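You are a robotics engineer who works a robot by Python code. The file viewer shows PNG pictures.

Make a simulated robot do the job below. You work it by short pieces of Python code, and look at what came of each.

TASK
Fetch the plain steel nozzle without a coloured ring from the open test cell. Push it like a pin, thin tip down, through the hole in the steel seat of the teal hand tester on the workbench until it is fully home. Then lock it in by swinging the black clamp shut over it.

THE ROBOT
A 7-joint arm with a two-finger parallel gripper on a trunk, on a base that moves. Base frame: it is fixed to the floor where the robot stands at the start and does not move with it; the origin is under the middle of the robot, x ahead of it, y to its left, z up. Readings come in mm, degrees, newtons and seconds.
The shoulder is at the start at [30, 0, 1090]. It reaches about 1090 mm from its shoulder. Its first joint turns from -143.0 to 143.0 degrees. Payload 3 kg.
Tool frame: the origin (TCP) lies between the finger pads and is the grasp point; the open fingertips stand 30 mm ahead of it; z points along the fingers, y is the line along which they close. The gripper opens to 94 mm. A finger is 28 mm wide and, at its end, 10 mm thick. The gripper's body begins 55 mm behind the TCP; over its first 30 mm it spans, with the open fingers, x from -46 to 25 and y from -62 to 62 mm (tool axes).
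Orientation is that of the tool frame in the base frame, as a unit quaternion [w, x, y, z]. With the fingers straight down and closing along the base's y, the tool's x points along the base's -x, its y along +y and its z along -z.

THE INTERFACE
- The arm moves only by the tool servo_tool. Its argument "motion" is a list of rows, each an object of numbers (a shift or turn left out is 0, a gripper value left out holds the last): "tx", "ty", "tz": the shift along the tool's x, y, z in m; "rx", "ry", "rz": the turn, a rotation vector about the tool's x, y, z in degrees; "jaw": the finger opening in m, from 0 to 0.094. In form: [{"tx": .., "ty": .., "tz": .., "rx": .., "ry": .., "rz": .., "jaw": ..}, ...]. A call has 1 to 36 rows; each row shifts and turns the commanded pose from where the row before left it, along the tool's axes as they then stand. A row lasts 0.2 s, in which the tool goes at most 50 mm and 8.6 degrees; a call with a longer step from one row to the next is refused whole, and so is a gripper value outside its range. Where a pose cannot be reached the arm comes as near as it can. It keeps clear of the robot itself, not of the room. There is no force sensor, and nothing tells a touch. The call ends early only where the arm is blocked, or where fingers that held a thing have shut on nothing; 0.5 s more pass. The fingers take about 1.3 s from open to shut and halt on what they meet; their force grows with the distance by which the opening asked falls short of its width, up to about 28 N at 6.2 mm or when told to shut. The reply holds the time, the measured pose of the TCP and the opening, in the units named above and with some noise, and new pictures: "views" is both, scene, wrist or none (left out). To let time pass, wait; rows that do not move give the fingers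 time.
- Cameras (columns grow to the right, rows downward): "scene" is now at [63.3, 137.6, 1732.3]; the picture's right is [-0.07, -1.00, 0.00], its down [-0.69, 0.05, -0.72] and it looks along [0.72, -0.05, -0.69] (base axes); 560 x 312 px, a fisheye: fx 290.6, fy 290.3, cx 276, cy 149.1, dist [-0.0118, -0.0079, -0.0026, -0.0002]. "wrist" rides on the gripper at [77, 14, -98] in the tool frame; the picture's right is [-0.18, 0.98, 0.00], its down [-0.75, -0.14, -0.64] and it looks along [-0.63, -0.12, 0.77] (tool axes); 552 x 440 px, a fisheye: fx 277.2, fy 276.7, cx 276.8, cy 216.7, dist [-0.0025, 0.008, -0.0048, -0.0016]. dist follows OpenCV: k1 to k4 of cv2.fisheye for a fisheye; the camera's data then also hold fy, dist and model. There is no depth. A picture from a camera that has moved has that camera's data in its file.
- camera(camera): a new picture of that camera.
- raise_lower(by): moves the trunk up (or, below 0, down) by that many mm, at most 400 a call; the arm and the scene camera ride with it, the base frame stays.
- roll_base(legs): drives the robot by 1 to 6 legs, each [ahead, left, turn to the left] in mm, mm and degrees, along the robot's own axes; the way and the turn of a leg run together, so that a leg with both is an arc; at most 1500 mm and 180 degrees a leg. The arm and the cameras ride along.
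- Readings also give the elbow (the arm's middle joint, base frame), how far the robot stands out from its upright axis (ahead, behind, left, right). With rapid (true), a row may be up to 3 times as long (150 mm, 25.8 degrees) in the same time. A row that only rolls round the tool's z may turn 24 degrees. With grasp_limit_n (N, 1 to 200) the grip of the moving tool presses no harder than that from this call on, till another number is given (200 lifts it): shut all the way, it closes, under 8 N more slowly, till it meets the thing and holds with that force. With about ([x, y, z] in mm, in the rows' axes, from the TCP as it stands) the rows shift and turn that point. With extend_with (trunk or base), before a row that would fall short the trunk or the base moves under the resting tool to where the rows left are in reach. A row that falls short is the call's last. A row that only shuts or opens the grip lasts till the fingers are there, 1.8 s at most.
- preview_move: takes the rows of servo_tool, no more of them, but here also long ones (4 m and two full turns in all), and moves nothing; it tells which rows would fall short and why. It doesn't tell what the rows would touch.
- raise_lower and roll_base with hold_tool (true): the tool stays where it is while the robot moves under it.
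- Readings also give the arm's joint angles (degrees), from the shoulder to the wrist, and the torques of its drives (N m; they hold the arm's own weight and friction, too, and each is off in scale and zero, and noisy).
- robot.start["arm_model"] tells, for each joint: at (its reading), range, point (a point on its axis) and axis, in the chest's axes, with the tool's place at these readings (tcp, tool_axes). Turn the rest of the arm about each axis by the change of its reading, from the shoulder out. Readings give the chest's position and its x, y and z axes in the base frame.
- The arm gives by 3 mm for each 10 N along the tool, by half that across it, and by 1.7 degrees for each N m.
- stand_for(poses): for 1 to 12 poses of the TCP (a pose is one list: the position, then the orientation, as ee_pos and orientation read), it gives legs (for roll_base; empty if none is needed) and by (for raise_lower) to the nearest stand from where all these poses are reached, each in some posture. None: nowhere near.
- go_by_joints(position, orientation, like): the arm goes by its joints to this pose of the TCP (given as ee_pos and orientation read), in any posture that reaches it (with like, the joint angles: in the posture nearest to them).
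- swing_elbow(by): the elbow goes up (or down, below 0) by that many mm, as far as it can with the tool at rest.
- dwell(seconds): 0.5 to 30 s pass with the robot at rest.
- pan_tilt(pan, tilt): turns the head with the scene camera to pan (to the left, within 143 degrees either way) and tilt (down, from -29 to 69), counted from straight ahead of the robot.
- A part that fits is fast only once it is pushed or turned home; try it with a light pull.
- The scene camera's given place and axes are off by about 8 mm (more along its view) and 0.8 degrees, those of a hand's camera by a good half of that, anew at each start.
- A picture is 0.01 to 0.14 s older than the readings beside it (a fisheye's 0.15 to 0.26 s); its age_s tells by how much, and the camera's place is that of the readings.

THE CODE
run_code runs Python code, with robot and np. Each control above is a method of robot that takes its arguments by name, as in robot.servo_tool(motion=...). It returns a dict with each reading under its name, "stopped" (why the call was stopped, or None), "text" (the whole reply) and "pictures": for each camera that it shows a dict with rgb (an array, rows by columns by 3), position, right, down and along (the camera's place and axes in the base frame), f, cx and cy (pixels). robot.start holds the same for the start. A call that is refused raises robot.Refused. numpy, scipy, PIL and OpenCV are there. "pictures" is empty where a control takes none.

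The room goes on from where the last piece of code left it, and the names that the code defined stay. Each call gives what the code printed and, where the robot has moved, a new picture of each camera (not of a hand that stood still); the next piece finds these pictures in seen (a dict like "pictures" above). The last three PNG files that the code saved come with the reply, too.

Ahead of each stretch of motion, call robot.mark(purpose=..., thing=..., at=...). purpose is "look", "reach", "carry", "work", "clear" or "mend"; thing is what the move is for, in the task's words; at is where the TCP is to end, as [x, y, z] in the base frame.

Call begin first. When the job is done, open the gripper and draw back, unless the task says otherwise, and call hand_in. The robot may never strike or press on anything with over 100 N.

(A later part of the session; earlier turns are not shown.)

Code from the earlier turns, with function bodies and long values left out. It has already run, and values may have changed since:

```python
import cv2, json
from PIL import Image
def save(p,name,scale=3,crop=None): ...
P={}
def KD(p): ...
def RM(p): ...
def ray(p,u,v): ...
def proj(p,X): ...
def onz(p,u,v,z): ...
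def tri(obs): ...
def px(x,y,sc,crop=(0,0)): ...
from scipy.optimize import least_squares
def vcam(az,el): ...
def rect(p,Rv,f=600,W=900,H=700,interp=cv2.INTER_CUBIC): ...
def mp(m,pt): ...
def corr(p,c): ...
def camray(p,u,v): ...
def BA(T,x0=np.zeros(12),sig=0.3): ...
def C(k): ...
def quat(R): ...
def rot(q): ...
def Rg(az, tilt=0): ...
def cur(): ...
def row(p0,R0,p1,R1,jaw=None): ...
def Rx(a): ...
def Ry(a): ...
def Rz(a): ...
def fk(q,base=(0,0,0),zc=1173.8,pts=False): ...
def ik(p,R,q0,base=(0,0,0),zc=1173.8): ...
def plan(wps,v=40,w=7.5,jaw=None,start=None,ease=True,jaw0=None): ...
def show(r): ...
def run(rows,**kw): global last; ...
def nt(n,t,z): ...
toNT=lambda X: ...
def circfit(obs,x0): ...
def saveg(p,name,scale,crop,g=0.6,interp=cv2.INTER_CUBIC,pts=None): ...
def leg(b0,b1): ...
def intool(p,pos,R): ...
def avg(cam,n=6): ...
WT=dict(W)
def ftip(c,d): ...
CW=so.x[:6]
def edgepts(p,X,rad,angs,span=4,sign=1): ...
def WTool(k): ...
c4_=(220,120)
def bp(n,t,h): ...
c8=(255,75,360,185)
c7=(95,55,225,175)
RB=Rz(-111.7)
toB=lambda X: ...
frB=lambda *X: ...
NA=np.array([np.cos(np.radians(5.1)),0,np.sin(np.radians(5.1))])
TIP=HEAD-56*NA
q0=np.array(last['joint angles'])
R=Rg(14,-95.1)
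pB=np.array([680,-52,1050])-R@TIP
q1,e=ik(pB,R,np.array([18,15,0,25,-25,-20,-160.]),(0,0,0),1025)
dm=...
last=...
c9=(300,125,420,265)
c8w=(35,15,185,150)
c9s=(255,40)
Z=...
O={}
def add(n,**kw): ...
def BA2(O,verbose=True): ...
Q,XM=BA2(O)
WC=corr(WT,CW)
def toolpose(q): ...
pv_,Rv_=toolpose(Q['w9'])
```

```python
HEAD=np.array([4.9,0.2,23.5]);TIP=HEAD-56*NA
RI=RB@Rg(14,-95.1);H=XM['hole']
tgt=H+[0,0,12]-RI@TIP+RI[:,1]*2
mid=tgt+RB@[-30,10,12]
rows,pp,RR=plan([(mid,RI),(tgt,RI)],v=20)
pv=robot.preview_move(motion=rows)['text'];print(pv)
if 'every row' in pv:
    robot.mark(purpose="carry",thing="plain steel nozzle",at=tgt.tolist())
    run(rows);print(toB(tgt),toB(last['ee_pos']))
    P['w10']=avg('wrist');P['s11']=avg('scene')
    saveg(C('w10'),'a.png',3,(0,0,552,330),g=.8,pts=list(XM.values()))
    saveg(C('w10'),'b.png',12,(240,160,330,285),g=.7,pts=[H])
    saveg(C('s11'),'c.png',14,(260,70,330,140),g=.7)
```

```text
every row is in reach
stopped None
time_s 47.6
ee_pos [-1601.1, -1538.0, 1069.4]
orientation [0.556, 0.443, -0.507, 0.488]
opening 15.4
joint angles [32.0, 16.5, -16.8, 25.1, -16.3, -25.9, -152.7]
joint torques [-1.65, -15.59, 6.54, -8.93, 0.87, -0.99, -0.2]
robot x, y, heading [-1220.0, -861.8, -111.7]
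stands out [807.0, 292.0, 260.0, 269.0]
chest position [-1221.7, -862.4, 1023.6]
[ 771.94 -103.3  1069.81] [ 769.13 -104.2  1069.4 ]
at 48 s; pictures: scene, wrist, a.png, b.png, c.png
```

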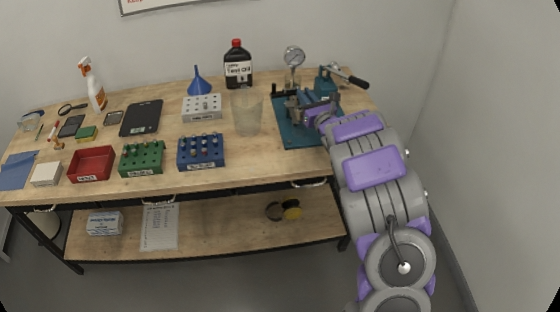

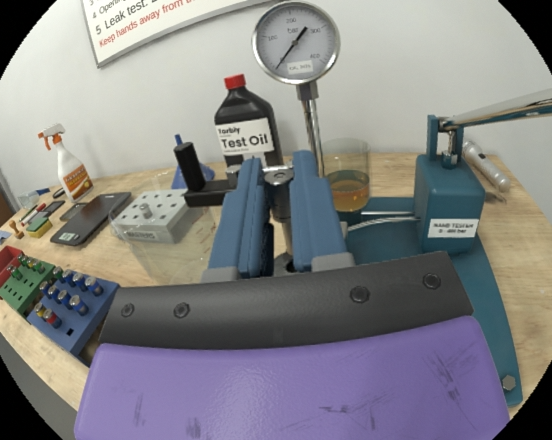

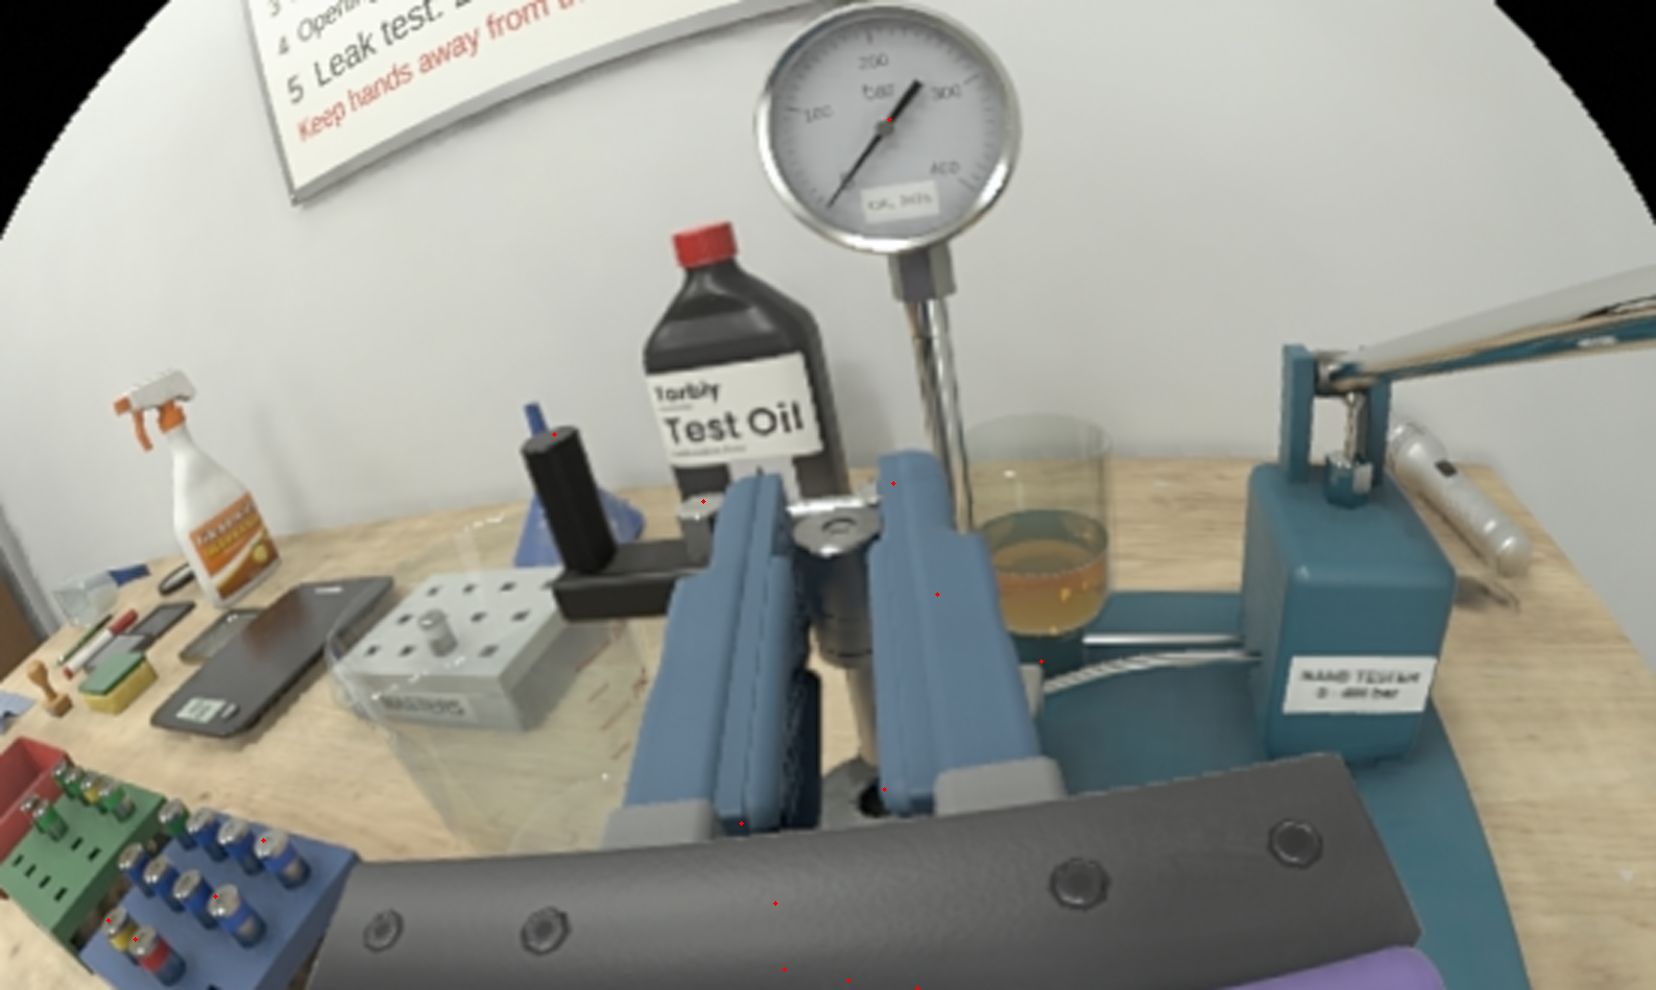

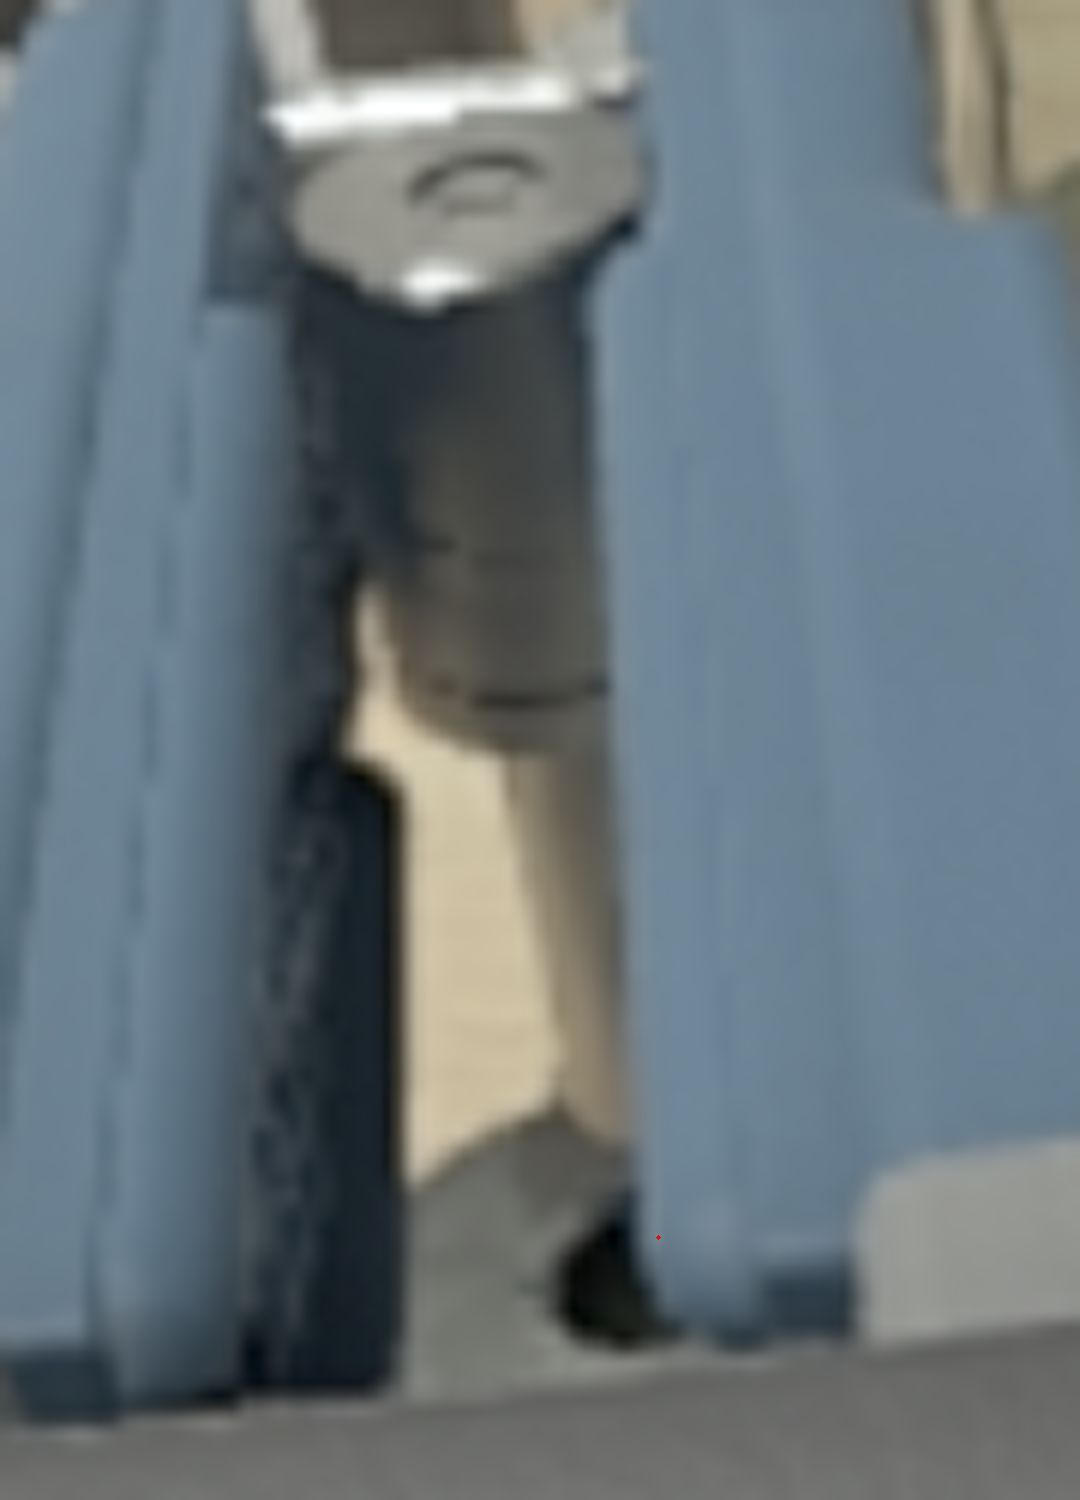

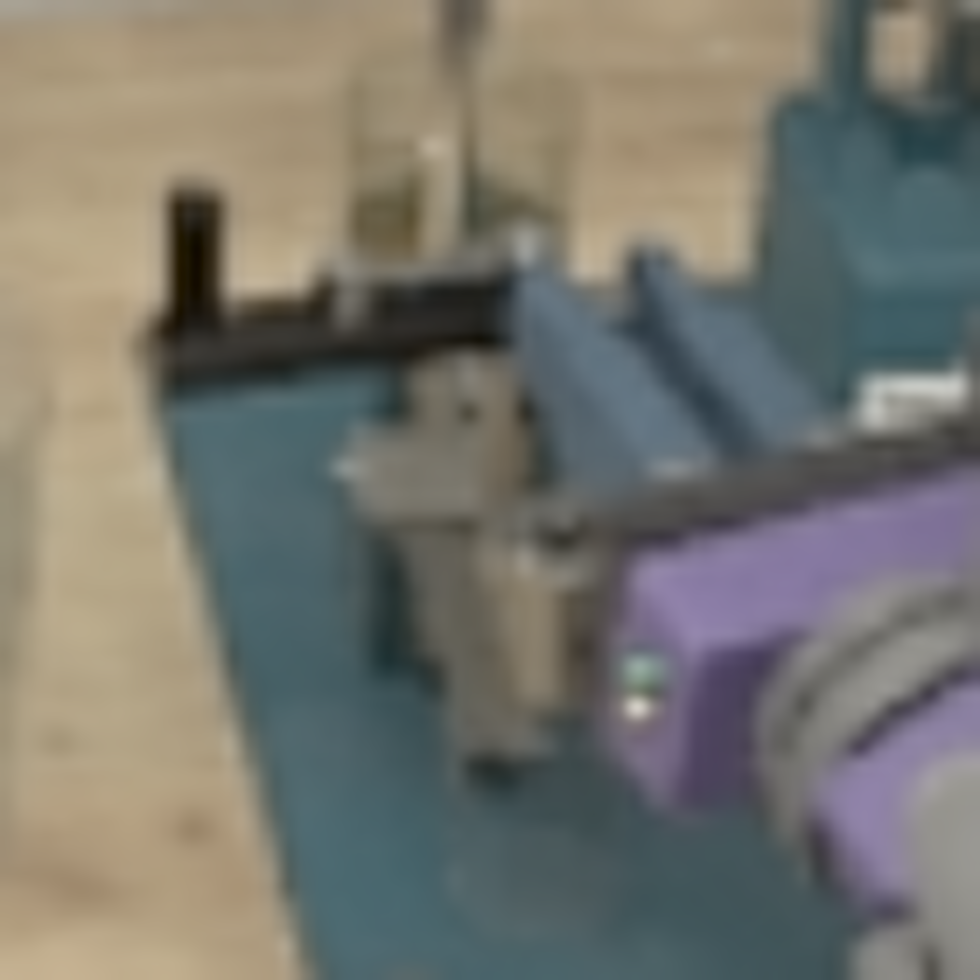

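```python
Z['w10']=lambda x,y:px(x,y,3)
cz=(240,160)
O['hole']['w10']=px(632,1268,12,cz)
add('gauge',w10=(884,127));add('knob',w10=(550,437));add('nut',w10=(701,504));add('blk',w10=(1037,666))
add('red',w10=(140,941));add('yel',w10=(113,921));add('b1',w10=(220,896));add('b2',w10=(268,840));add('boltR',w10=(510,382,1))
add('L1',w9=(1108,474,2.5),w10=(1291,657),w7=(530,129,2.5),w8=(478,14,2.5))
add('L2',w9=(1191,474,2.5),w10=(1436,657),w7=(590,97,2.5))
add('L3',w9=(1188,510,2.5),w10=(1424,711))
add('L4',w9=(1101,510,2.5),w10=(1283,713),w7=(537,141,2.5),w8=(488,35,2.5))
add('poster',w9=(331,156,2.5),w10=(296,204),s8=(388,141,3))
add('lab',w9=(759,282,2.5),w10=(803,353),w7=(211,106,2.5),w8=(135,23,2.5))
add('funnel',w9=(541,314,2.5),w10=(531,404),w7=(66,239,2.5),s8=(601,283,3))
add('torch',w9=(1198,369,2.5),w10=(1446,467),s8=(962,243),s9=(1012,352))
def montage(names,ks,name='a.png',h=9,sc=9):
    rows_=[]
    for k in ks:
        r_=[]
        for n in names:
            if k in O[n]:
                u,v=O[n][k];S=2*h*sc
                M=np.array([[1/sc,0,u-h],[0,1/sc,v-h]]);im=cv2.warpAffine(P[k]['f32'],M,(S,S),flags=cv2.INTER_CUBIC|cv2.WARP_INVERSE_MAP)
                im=np.ascontiguousarray((255*(np.clip(im,0,255)/255)**.75).astype(np.uint8));cv2.circle(im,(S//2,S//2),2,(255,0,0),-1);cv2.putText(im,n+' '+k,(2,12),0,.45,(255,255,0))
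            else: im=np.zeros((2*h*sc,2*h*sc,3),np.uint8)
            r_.append(im)
        rows_.append(np.hstack(r_))
    Image.fromarray(np.vstack(rows_)).save(name)
nn=[n for n in O if 'w10' in O[n]]
montage(nn[:10],['w7','w8','w9','w10'],'a.png');montage(nn[10:],['w7','w8','w9','w10'],'b.png')
Q,XM=BA2(O);H=XM['hole'];pv_,Rv_=toolpose(Q['w10'])
print(toB(H),toB(pv_),toB(last['ee_pos']),'tip',toB(pv_+Rv_@TIP),'axis',np.degrees(RB.T@Rv_@NA)[:2],'hole in tool',Rv_.T@(H-pv_),TIP)
```

```text
s8 [-0.22 -0.08 -0.05 -0.34  0.91  0.17] 0.27
s9 [-0.34 -0.1  -0.22 -0.74  0.78  0.73] 0.52
w10 [ 0.03 -0.36  0.06  1.73 -0.46 -0.17] 0.79
w7 [ 0.11 -0.22  0.16  1.24 -0.13 -0.22] 0.68
w8 [ 0.24 -0.2   0.05 -0.38  0.25 -1.61] 5.03
w9 [-0.55  0.07  0.13 -1.09 -0.17  0.77] 0.93
[ 791.88  -95.68 1009.58] [ 769.27 -104.81 1067.57] [ 769.13 -104.2  1069.4 ] tip [ 791.59  -99.05 1018.57] axis [ 0.   -0.36] hole in tool [-59.95  -2.93  18.81] [-50.88   0.2   18.52]
at 48 s; pictures: a.png, b.png
```

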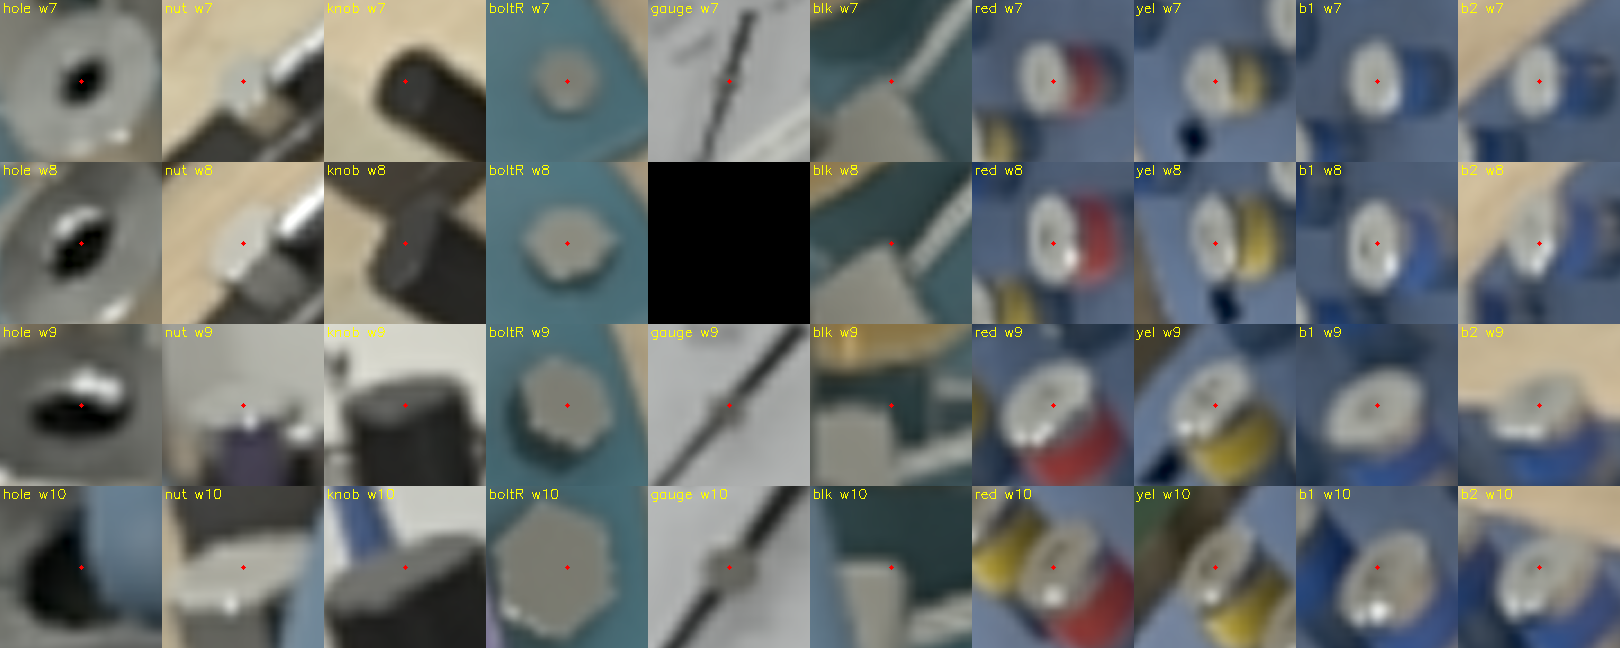

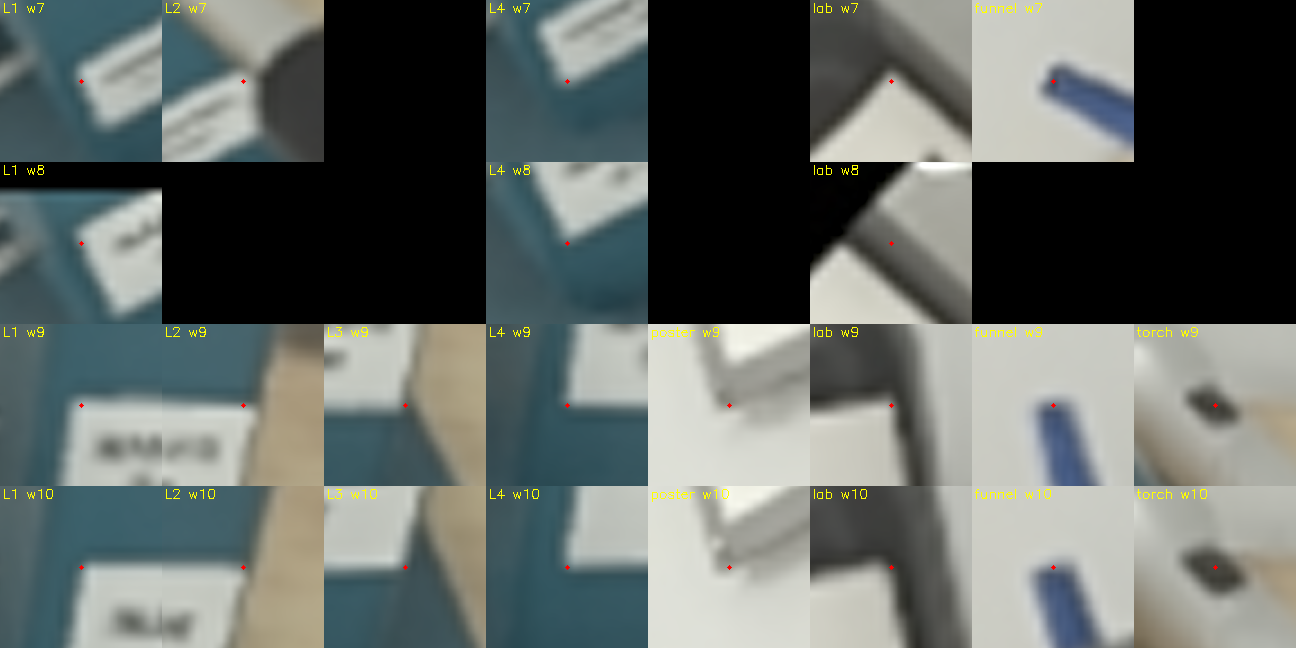

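```python
fix=dict(boltR=dict(w10=(-12,1)),red=dict(w7=(-9,-3),w8=(-1,-5),w9=(-5,-3),w10=(7,-6)),yel=dict(w7=(-7,-2),w8=(-3,-5),w9=(-3,-7),w10=(4,-6)),b1=dict(w7=(-4,-2),w8=(-5,0),w9=(-3,2),w10=(7,11)),b2=dict(w7=(-4,-1),w8=(-4,-8),w9=(-2,0),w10=(1,5)),L1=dict(w7=(-4,-9),w8=(-6,-9),w9=(-11,-5),w10=(3,-2)),L2=dict(w7=(2,-13),w9=(12,0),w10=(3,-1)),L3=dict(w9=(4,5),w10=(1,1)),L4=dict(w7=(1,5)),lab=dict(w7=(1,-12),w8=(-48,0),w9=(2,-6),w10=(-3,-5)),blk=dict(w7=(-6,3),w9=(2,-2),w10=(11,-5)),knob=dict(w9=(1,-7),w10=(-2,5),w8=(5,2)),nut=dict(w10=(5,3)),gauge=dict(w9=(-3,5)))
for n,d in fix.items():
    for k,e in d.items():O[n][k]=(O[n][k][0]+e[0]/9,O[n][k][1]+e[1]/9)
Q,XM=BA2(O);H=XM['hole'];pv_,Rv_=toolpose(Q['w10'])
print(toB(H),toB(pv_),toB(last['ee_pos']),'tip',toB(pv_+Rv_@TIP),'axis',np.degrees(RB.T@Rv_@NA)[:2],'hole in tool',Rv_.T@(H-pv_),TIP)
for n in ['pivot','nut','knob','boltL','boltR','boltBL','red','yel','b1','b2','k1','k2','spot','spot2']:print(n,toB(XM[n]))
def circ(c,n,r,N=24):
    n=np.array(n,float);a=np.cross(n,[0.1,1,0.2]);a/=np.linalg.norm(a);b=np.cross(n,a);t=np.linspace(0,2*np.pi,N,endpoint=False);return c+r*(np.outer(np.cos(t),a)+np.outer(np.sin(t),b))
def nozpts(head,na): return np.vstack([circ(head,na,8.5),circ(head-26*na,na,8.5),circ(head-40*na,na,4.5,12),circ(head-51*na,na,4.5,12),[head-56*na]])
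saveg(Q['w10'],'a.png',12,(240,160,330,285),g=.7,pts=np.vstack([nozpts(pv_+Rv_@HEAD,Rv_@NA),circ(H,[0,0,1],5.8),circ(H,[0,0,1],15.4,48)]))
saveg(WTool('w4'),'b.png',12,(250,160,330,270),g=.8,pts=nozpts(np.array([4.3,2.7,23.5]),np.array([.9957,0,.092])))
saveg(Q['w9'],'c.png',14,(335,185,400,260),g=.8,pts=np.vstack([circ(H,[0,0,1],5.8),circ(H,[0,0,1],15.4,48),circ(H-[0,0,38],[0,0,1],15.4,48)]))
```

```text
s8 [-0.24 -0.08 -0.01 -0.23  0.89  0.31] 0.29
s9 [-0.36 -0.11 -0.19 -0.61  0.83  0.77] 0.51
w10 [ 0.01 -0.35  0.09  1.59 -0.76  0.  ] 0.38
w7 [ 0.14 -0.17  0.1   1.35  0.08 -0.4 ] 0.95
w8 [ 0.18 -0.13  0.08 -0.42  0.33 -2.36] 0.63
w9 [-0.45  0.08  0.12 -0.93  0.59  1.29] 0.4
[ 791.99  -95.61 1009.42] [ 769.53 -104.65 1067.7 ] [ 769.13 -104.2  1069.4 ] tip [ 791.82  -98.89 1018.7 ] axis [ 0.03 -0.37] hole in tool [-60.23  -2.88  18.65] [-50.88   0.2   18.52]
pivot [ 840.66  -95.36 1059.32]
nut [ 836.74  -48.99 1059.72]
knob [ 831.89  -14.96 1084.29]
boltL [753.3  -55.36 901.26]
boltR [ 752.76 -285.7   900.44]
boltBL [1042.49  -54.84  901.46]
red [717.08 227.16 944.97]
yel [717.67 264.29 944.52]
b1 [752.73 190.31 945.78]
b2 [788.3  190.96 945.15]
k1 [850.58 -18.7  878.88]
k2 [892.2   10.8  878.97]
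spot [ 700.94 -377.3   878.5 ]
spot2 [665.9   84.45 879.43]
at 48 s; pictures: a.png, b.png, c.png
```

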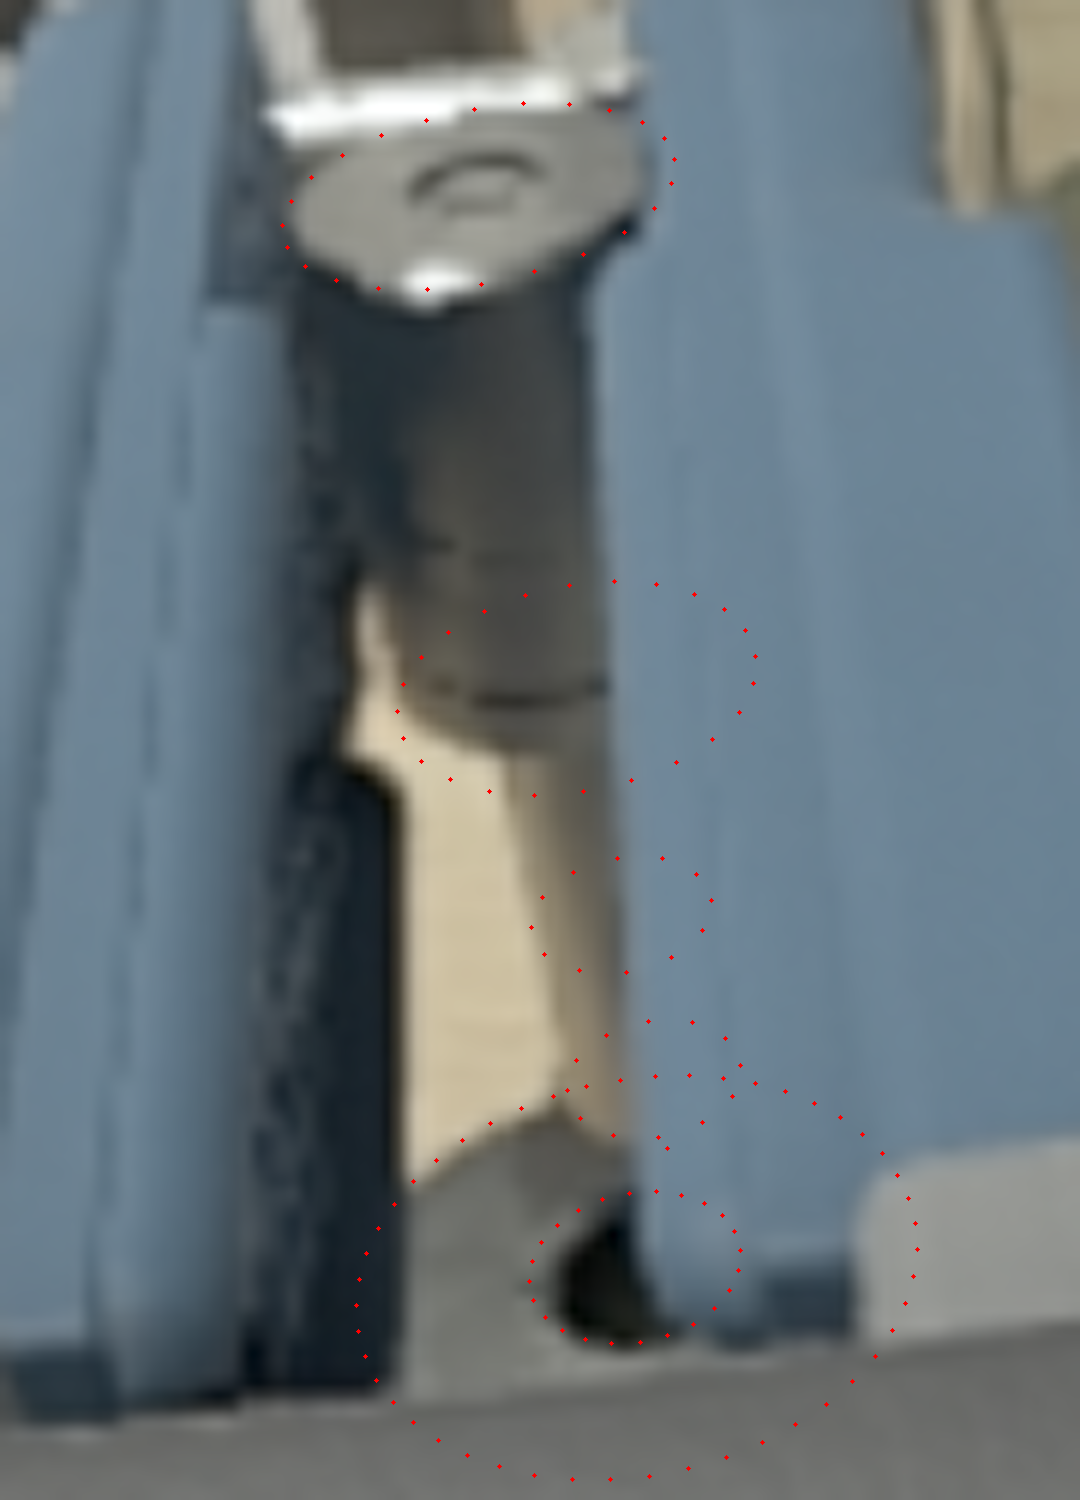

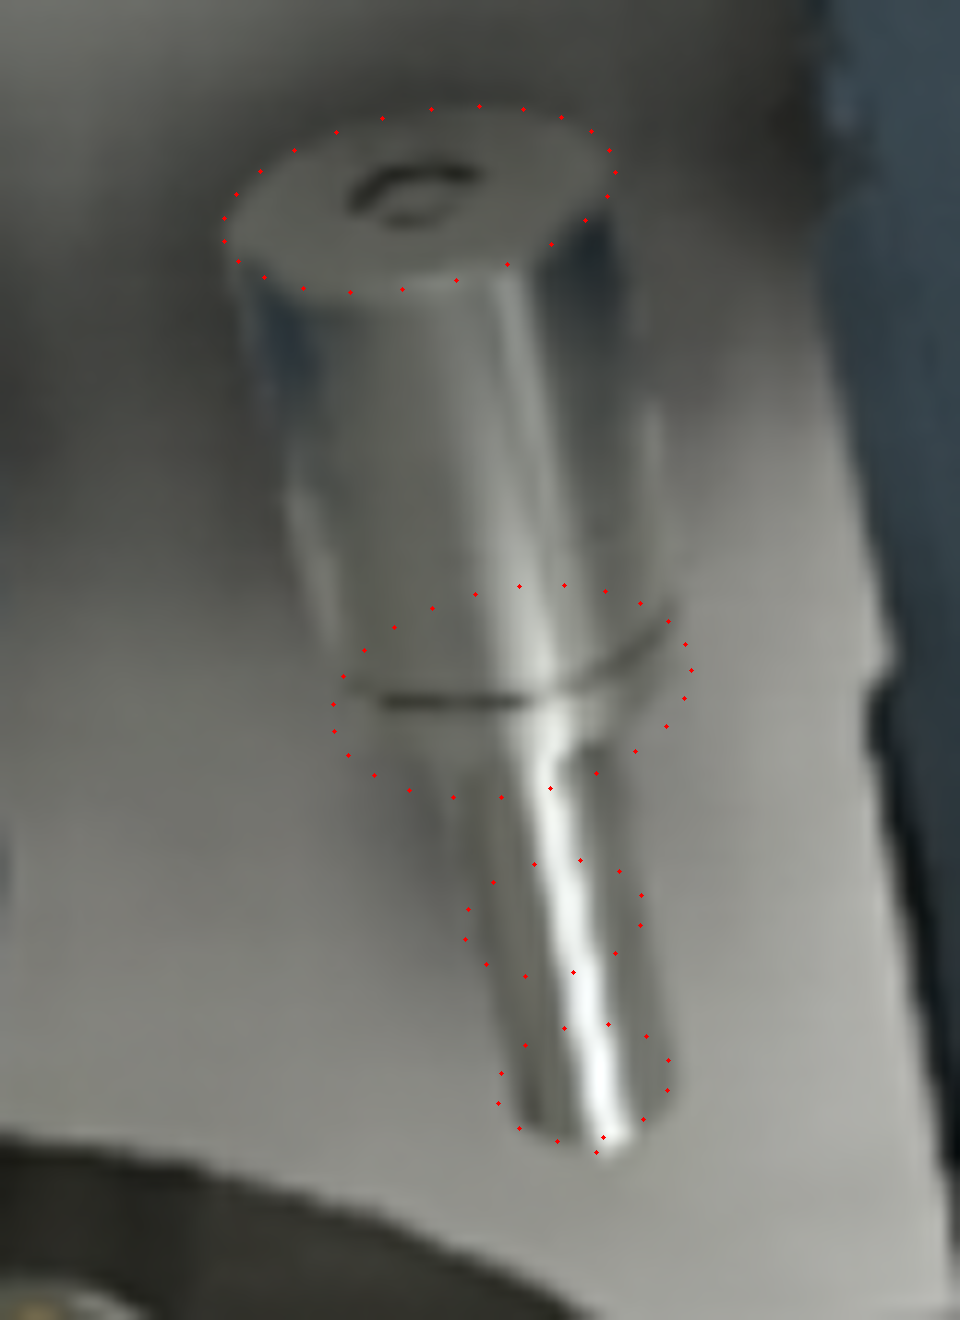

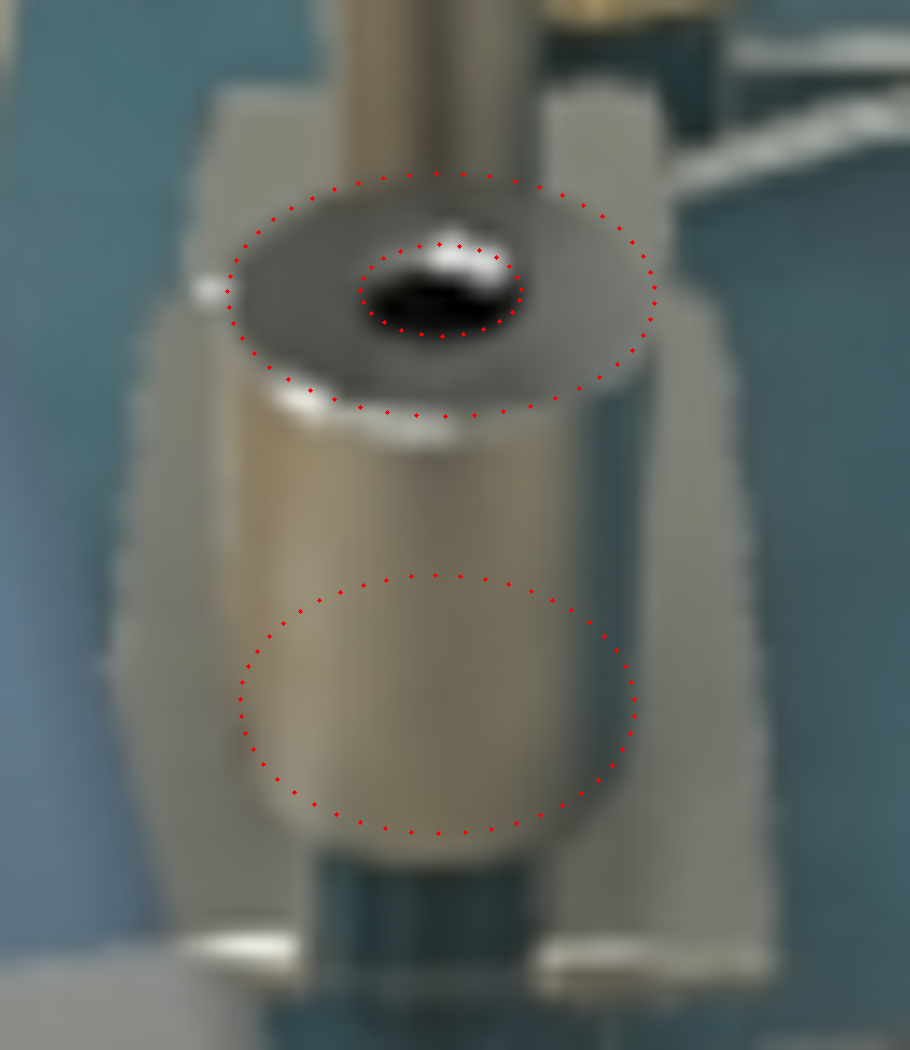

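```python
TIP[1]=-0.3
def vloc(k,ref='w10',names=None,verbose=True,init=None):
    # pose of wrist picture k from patches of landmarks in the reference picture
    q=C(k) if init is None else init;g0=cv2.cvtColor(P[ref]['f32'],cv2.COLOR_RGB2GRAY);g1=cv2.cvtColor(P[k]['f32'],cv2.COLOR_RGB2GRAY)
    names=names or [n for n in O if ref in O[n] and n not in('hole',)]
    for it in range(2):
        Xs_=[];U=[];N=[]
        for n in names:
            X=XM[n];u=proj(q,X);h=8;S=10 if it==0 else 3
            if not(h<u[0]<552-h and h<u[1]<440-h):continue
            d=X-Q[ref]['position'];d/=np.linalg.norm(d);a=np.cross(d,[0,0,1]);a/=np.linalg.norm(a);b=np.cross(d,a);P3=np.array([X,X+a*5,X+b*5])
            M=cv2.getAffineTransform(((proj(q,P3)-u+h)*4).astype(np.float32),proj(Q[ref],P3).astype(np.float32))
            t=cv2.warpAffine(g0,M,(8*h+1,8*h+1),flags=cv2.INTER_CUBIC|cv2.WARP_INVERSE_MAP)
            im=cv2.warpAffine(g1,np.array([[.25,0,u[0]-h-S],[0,.25,u[1]-h-S]]),(8*(h+S)+1,)*2,flags=cv2.INTER_CUBIC|cv2.WARP_INVERSE_MAP)
            m=cv2.matchTemplate(im,t,cv2.TM_CCOEFF_NORMED);_,sc,_,loc=cv2.minMaxLoc(m)
            if sc>.85:Xs_.append(X);U.append(u+np.array(loc)/4-S);N.append(n)
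        so=least_squares(lambda c:np.r_[((proj(corr(q,c),Xs_)-U)/.3).ravel(),c/np.array([2,2,2,10,10,10])],np.zeros(6),loss='cauchy');q=corr(q,so.x)
    if verbose:print(N,np.abs(so.fun[:-6]*.3).reshape(-1,2).max(1))
    Q[k]=q;return toolpose(q)
def report(k,**kw):
    pv,Rv=vloc(k,**kw);tp=pv+Rv@TIP
    print('tcp',toB(pv),'read',toB(last['ee_pos']),'tip-hole (B)',RB.T@(tp-H),'axis',np.degrees(RB.T@Rv@NA)[:2])
    return pv,Rv
def shift(dW,Rv,n=1):
    t=Rv.T@dW/1000/n;return [dict(tx=float(t[0]),ty=float(t[1]),tz=float(t[2])) for _ in range(n)]
d=H+[0,0,1]-(pv_+Rv_@TIP);print(RB.T@d)
robot.mark(purpose="carry",thing="plain steel nozzle",at=(np.array(last['ee_pos'])+d).tolist())
run(shift(d,Rv_,3))
P['w11']=avg('wrist');pv_,Rv_=report('w11')
saveg(Q['w11'],'a.png',20,(265,225,315,280),g=.7,pts=np.vstack([circ(H,[0,0,1],5.8),circ(H,[0,0,1],15.4,48)]))
```

```text
[ 0.29  2.79 -8.28]
stopped None
time_s 48.6
ee_pos [-1600.5, -1541.6, 1060.7]
orientation [0.555, 0.444, -0.508, 0.486]
opening 15.4
joint angles [31.8, 16.8, -16.9, 25.0, -15.7, -26.0, -153.4]
joint torques [-1.53, -14.75, 5.57, -9.7, 0.72, -0.79, -0.1]
robot x, y, heading [-1220.0, -861.7, -111.7]
stands out [807.0, 292.0, 260.0, 269.0]
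chest position [-1221.6, -862.3, 1023.6]
['knob', 'gauge', 'blk', 'red', 'yel', 'b1', 'b2', 'L1', 'L2', 'L3', 'L4', 'poster', 'lab', 'torch'] [0.42 0.16 0.3  0.05 0.06 0.04 0.03 0.06 0.31 0.22 0.06 0.22 0.03 0.02]
tcp [ 772.09 -102.3  1059.16] read [ 772.26 -102.31 1060.7 ] tip-hole (B) [ 2.21 -0.58  0.7 ] axis [ 0.11 -0.27]
at 49 s; pictures: scene, wrist, a.png
```

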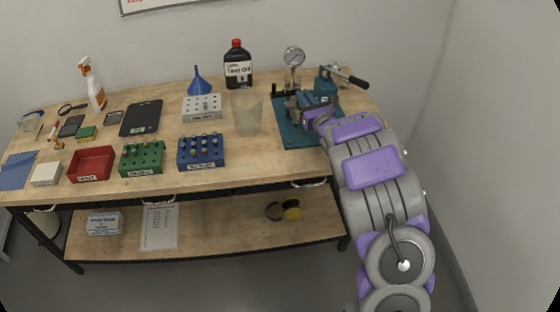

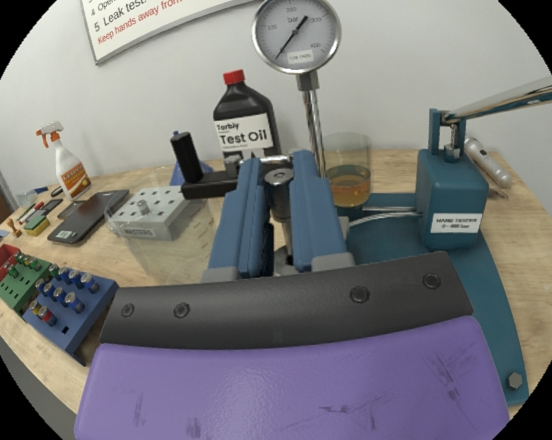

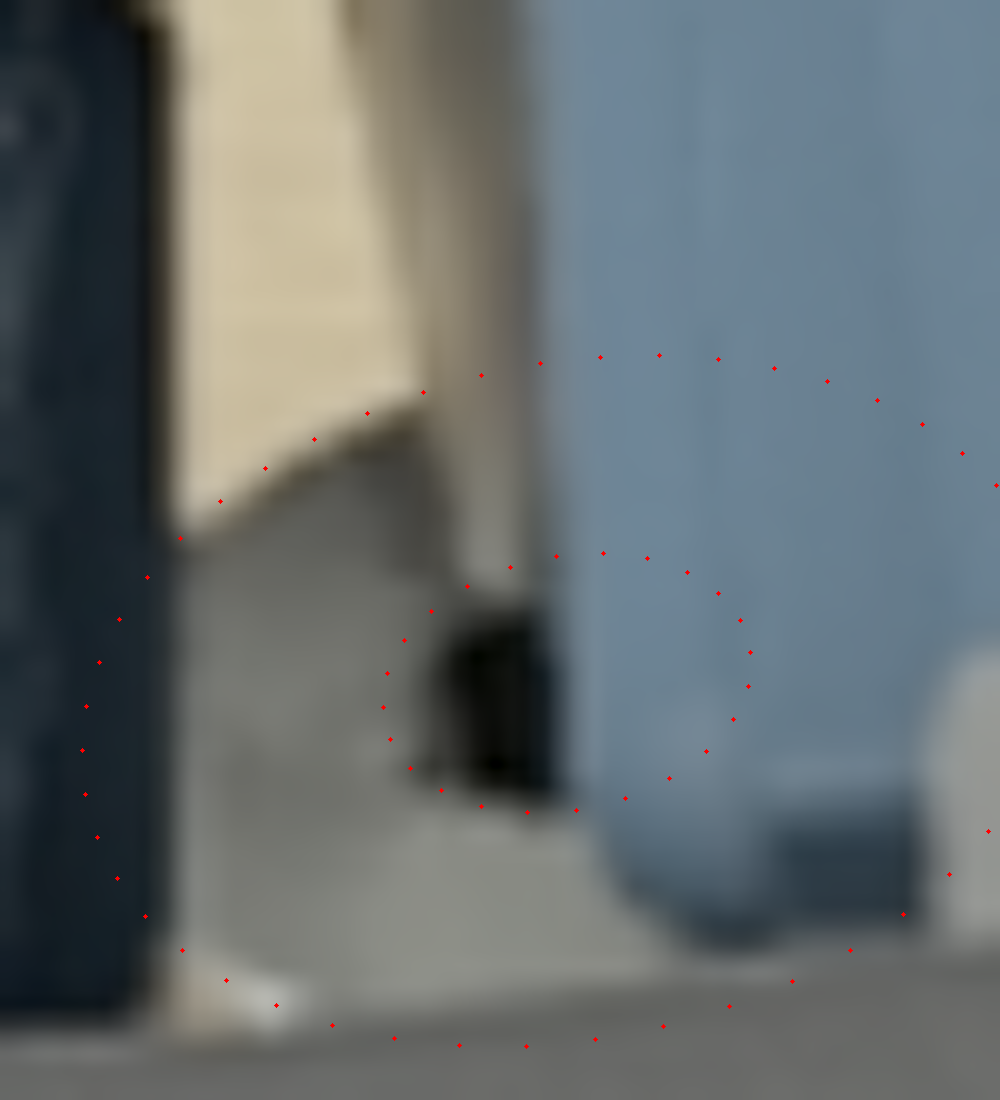

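```python
d1=RB@[-2.0,0.55,-1.5];d2=np.array([0,0,-8.5])
robot.mark(purpose="work",thing="plain steel nozzle",at=(np.array(last['ee_pos'])+d1+[0,0,-31]).tolist())
run(shift(d1,Rv_,1)+shift(d2,Rv_,4))
P['w12']=avg('wrist');pv_,Rv_=report('w12')
saveg(Q['w12'],'a.png',12,(240,160,330,285),g=.7,pts=np.vstack([circ(pv_+Rv_@HEAD,Rv_@NA,8.5),circ(H,[0,0,1],5.8),circ(H,[0,0,1],15.4,48)]))
```

```text
stopped None
time_s 50.0
ee_pos [-1599.1, -1538.5, 1053.4]
orientation [0.554, 0.446, -0.508, 0.485]
opening 15.4
joint angles [32.1, 17.0, -17.2, 25.1, -15.5, -26.2, -153.8]
joint torques [0.39, -14.47, 7.07, -5.61, 0.85, -0.82, -0.13]
robot x, y, heading [-1220.0, -861.7, -111.7]
stands out [806.0, 292.0, 260.0, 269.0]
chest position [-1221.4, -862.5, 1023.6]
['gauge', 'blk', 'red', 'yel', 'b1', 'b2', 'L1', 'L2', 'L3', 'L4', 'poster', 'lab', 'torch'] [0.05 0.72 0.03 0.03 0.23 0.02 0.2  0.06 0.46 0.04 0.03 0.   0.04]
tcp [ 769.24 -102.02 1052.22] read [ 768.86 -102.16 1053.4 ] tip-hole (B) [-0.46 -0.22 -6.15] axis [-0.1  -0.35]
at 50 s; pictures: scene, wrist, a.png
```

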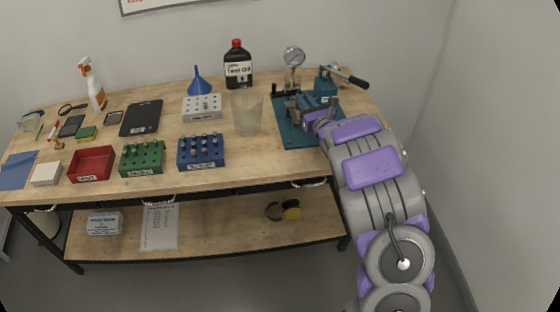

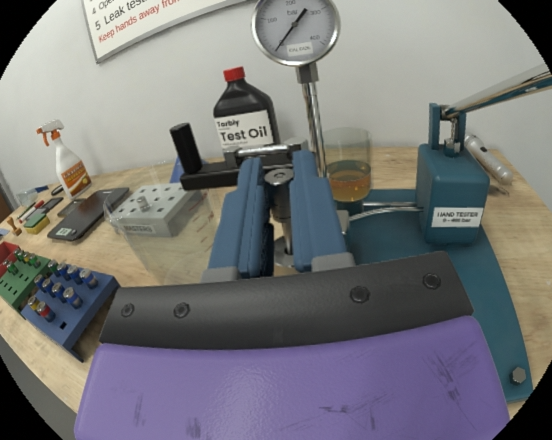

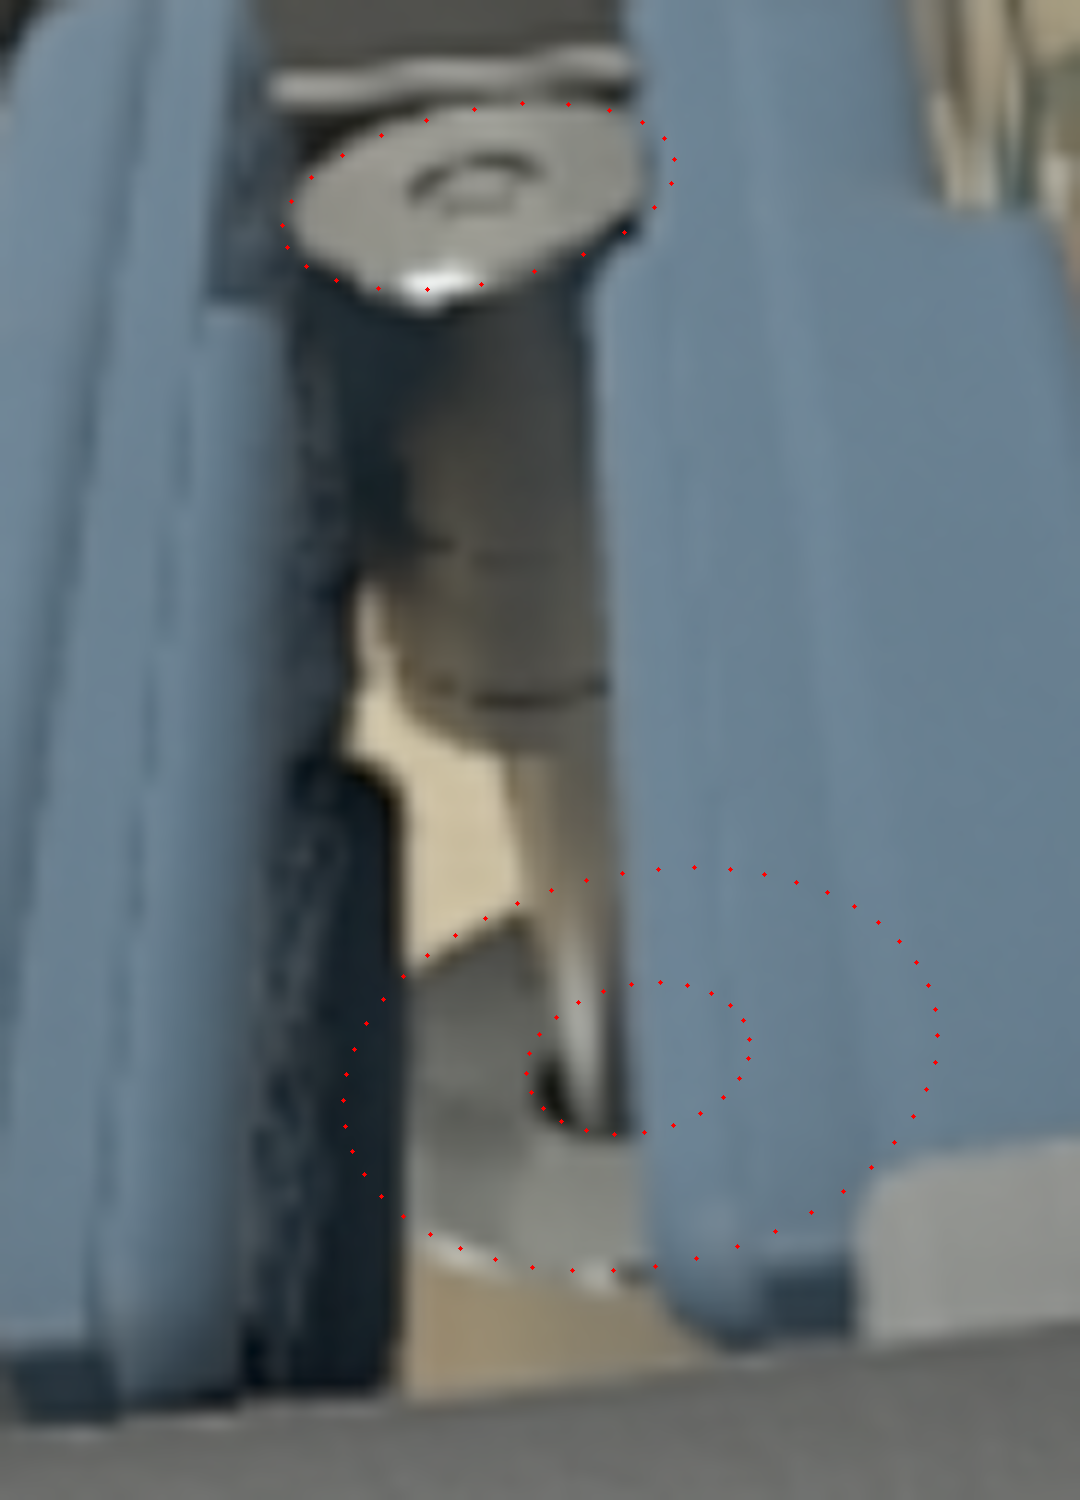

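```python
run(shift(RB@[0.3,0.2,-16],Rv_,6))
P['w13']=avg('wrist');pv_,Rv_=report('w13')
saveg(Q['w13'],'a.png',12,(240,160,330,285),g=.7,pts=np.vstack([circ(pv_+Rv_@HEAD,Rv_@NA,8.5),circ(H,[0,0,1],5.8),circ(H,[0,0,1],15.4,48)]))
```

```text
stopped None
time_s 52.0
ee_pos [-1599.4, -1539.6, 1036.4]
orientation [0.554, 0.447, -0.51, 0.484]
opening 15.4
joint angles [32.6, 17.7, -17.5, 24.9, -15.0, -26.4, -154.9]
joint torques [-0.19, -15.02, 7.06, -7.69, 0.88, -0.89, -0.2]
robot x, y, heading [-1220.0, -861.7, -111.7]
stands out [806.0, 292.0, 260.0, 269.0]
chest position [-1221.4, -862.4, 1023.6]
['blk', 'red', 'b1', 'b2', 'L1', 'L2', 'L3', 'L4', 'poster', 'lab', 'torch'] [1.8  0.04 0.2  0.31 0.31 0.24 0.48 0.2  0.12 0.07 0.28]
tcp [ 769.9  -101.53 1033.75] read [ 769.99 -102.03 1036.4 ] tip-hole (B) [ -0.41  -0.1  -24.94] axis [0.61 0.07]
at 52 s; pictures: scene, wrist, a.png
```

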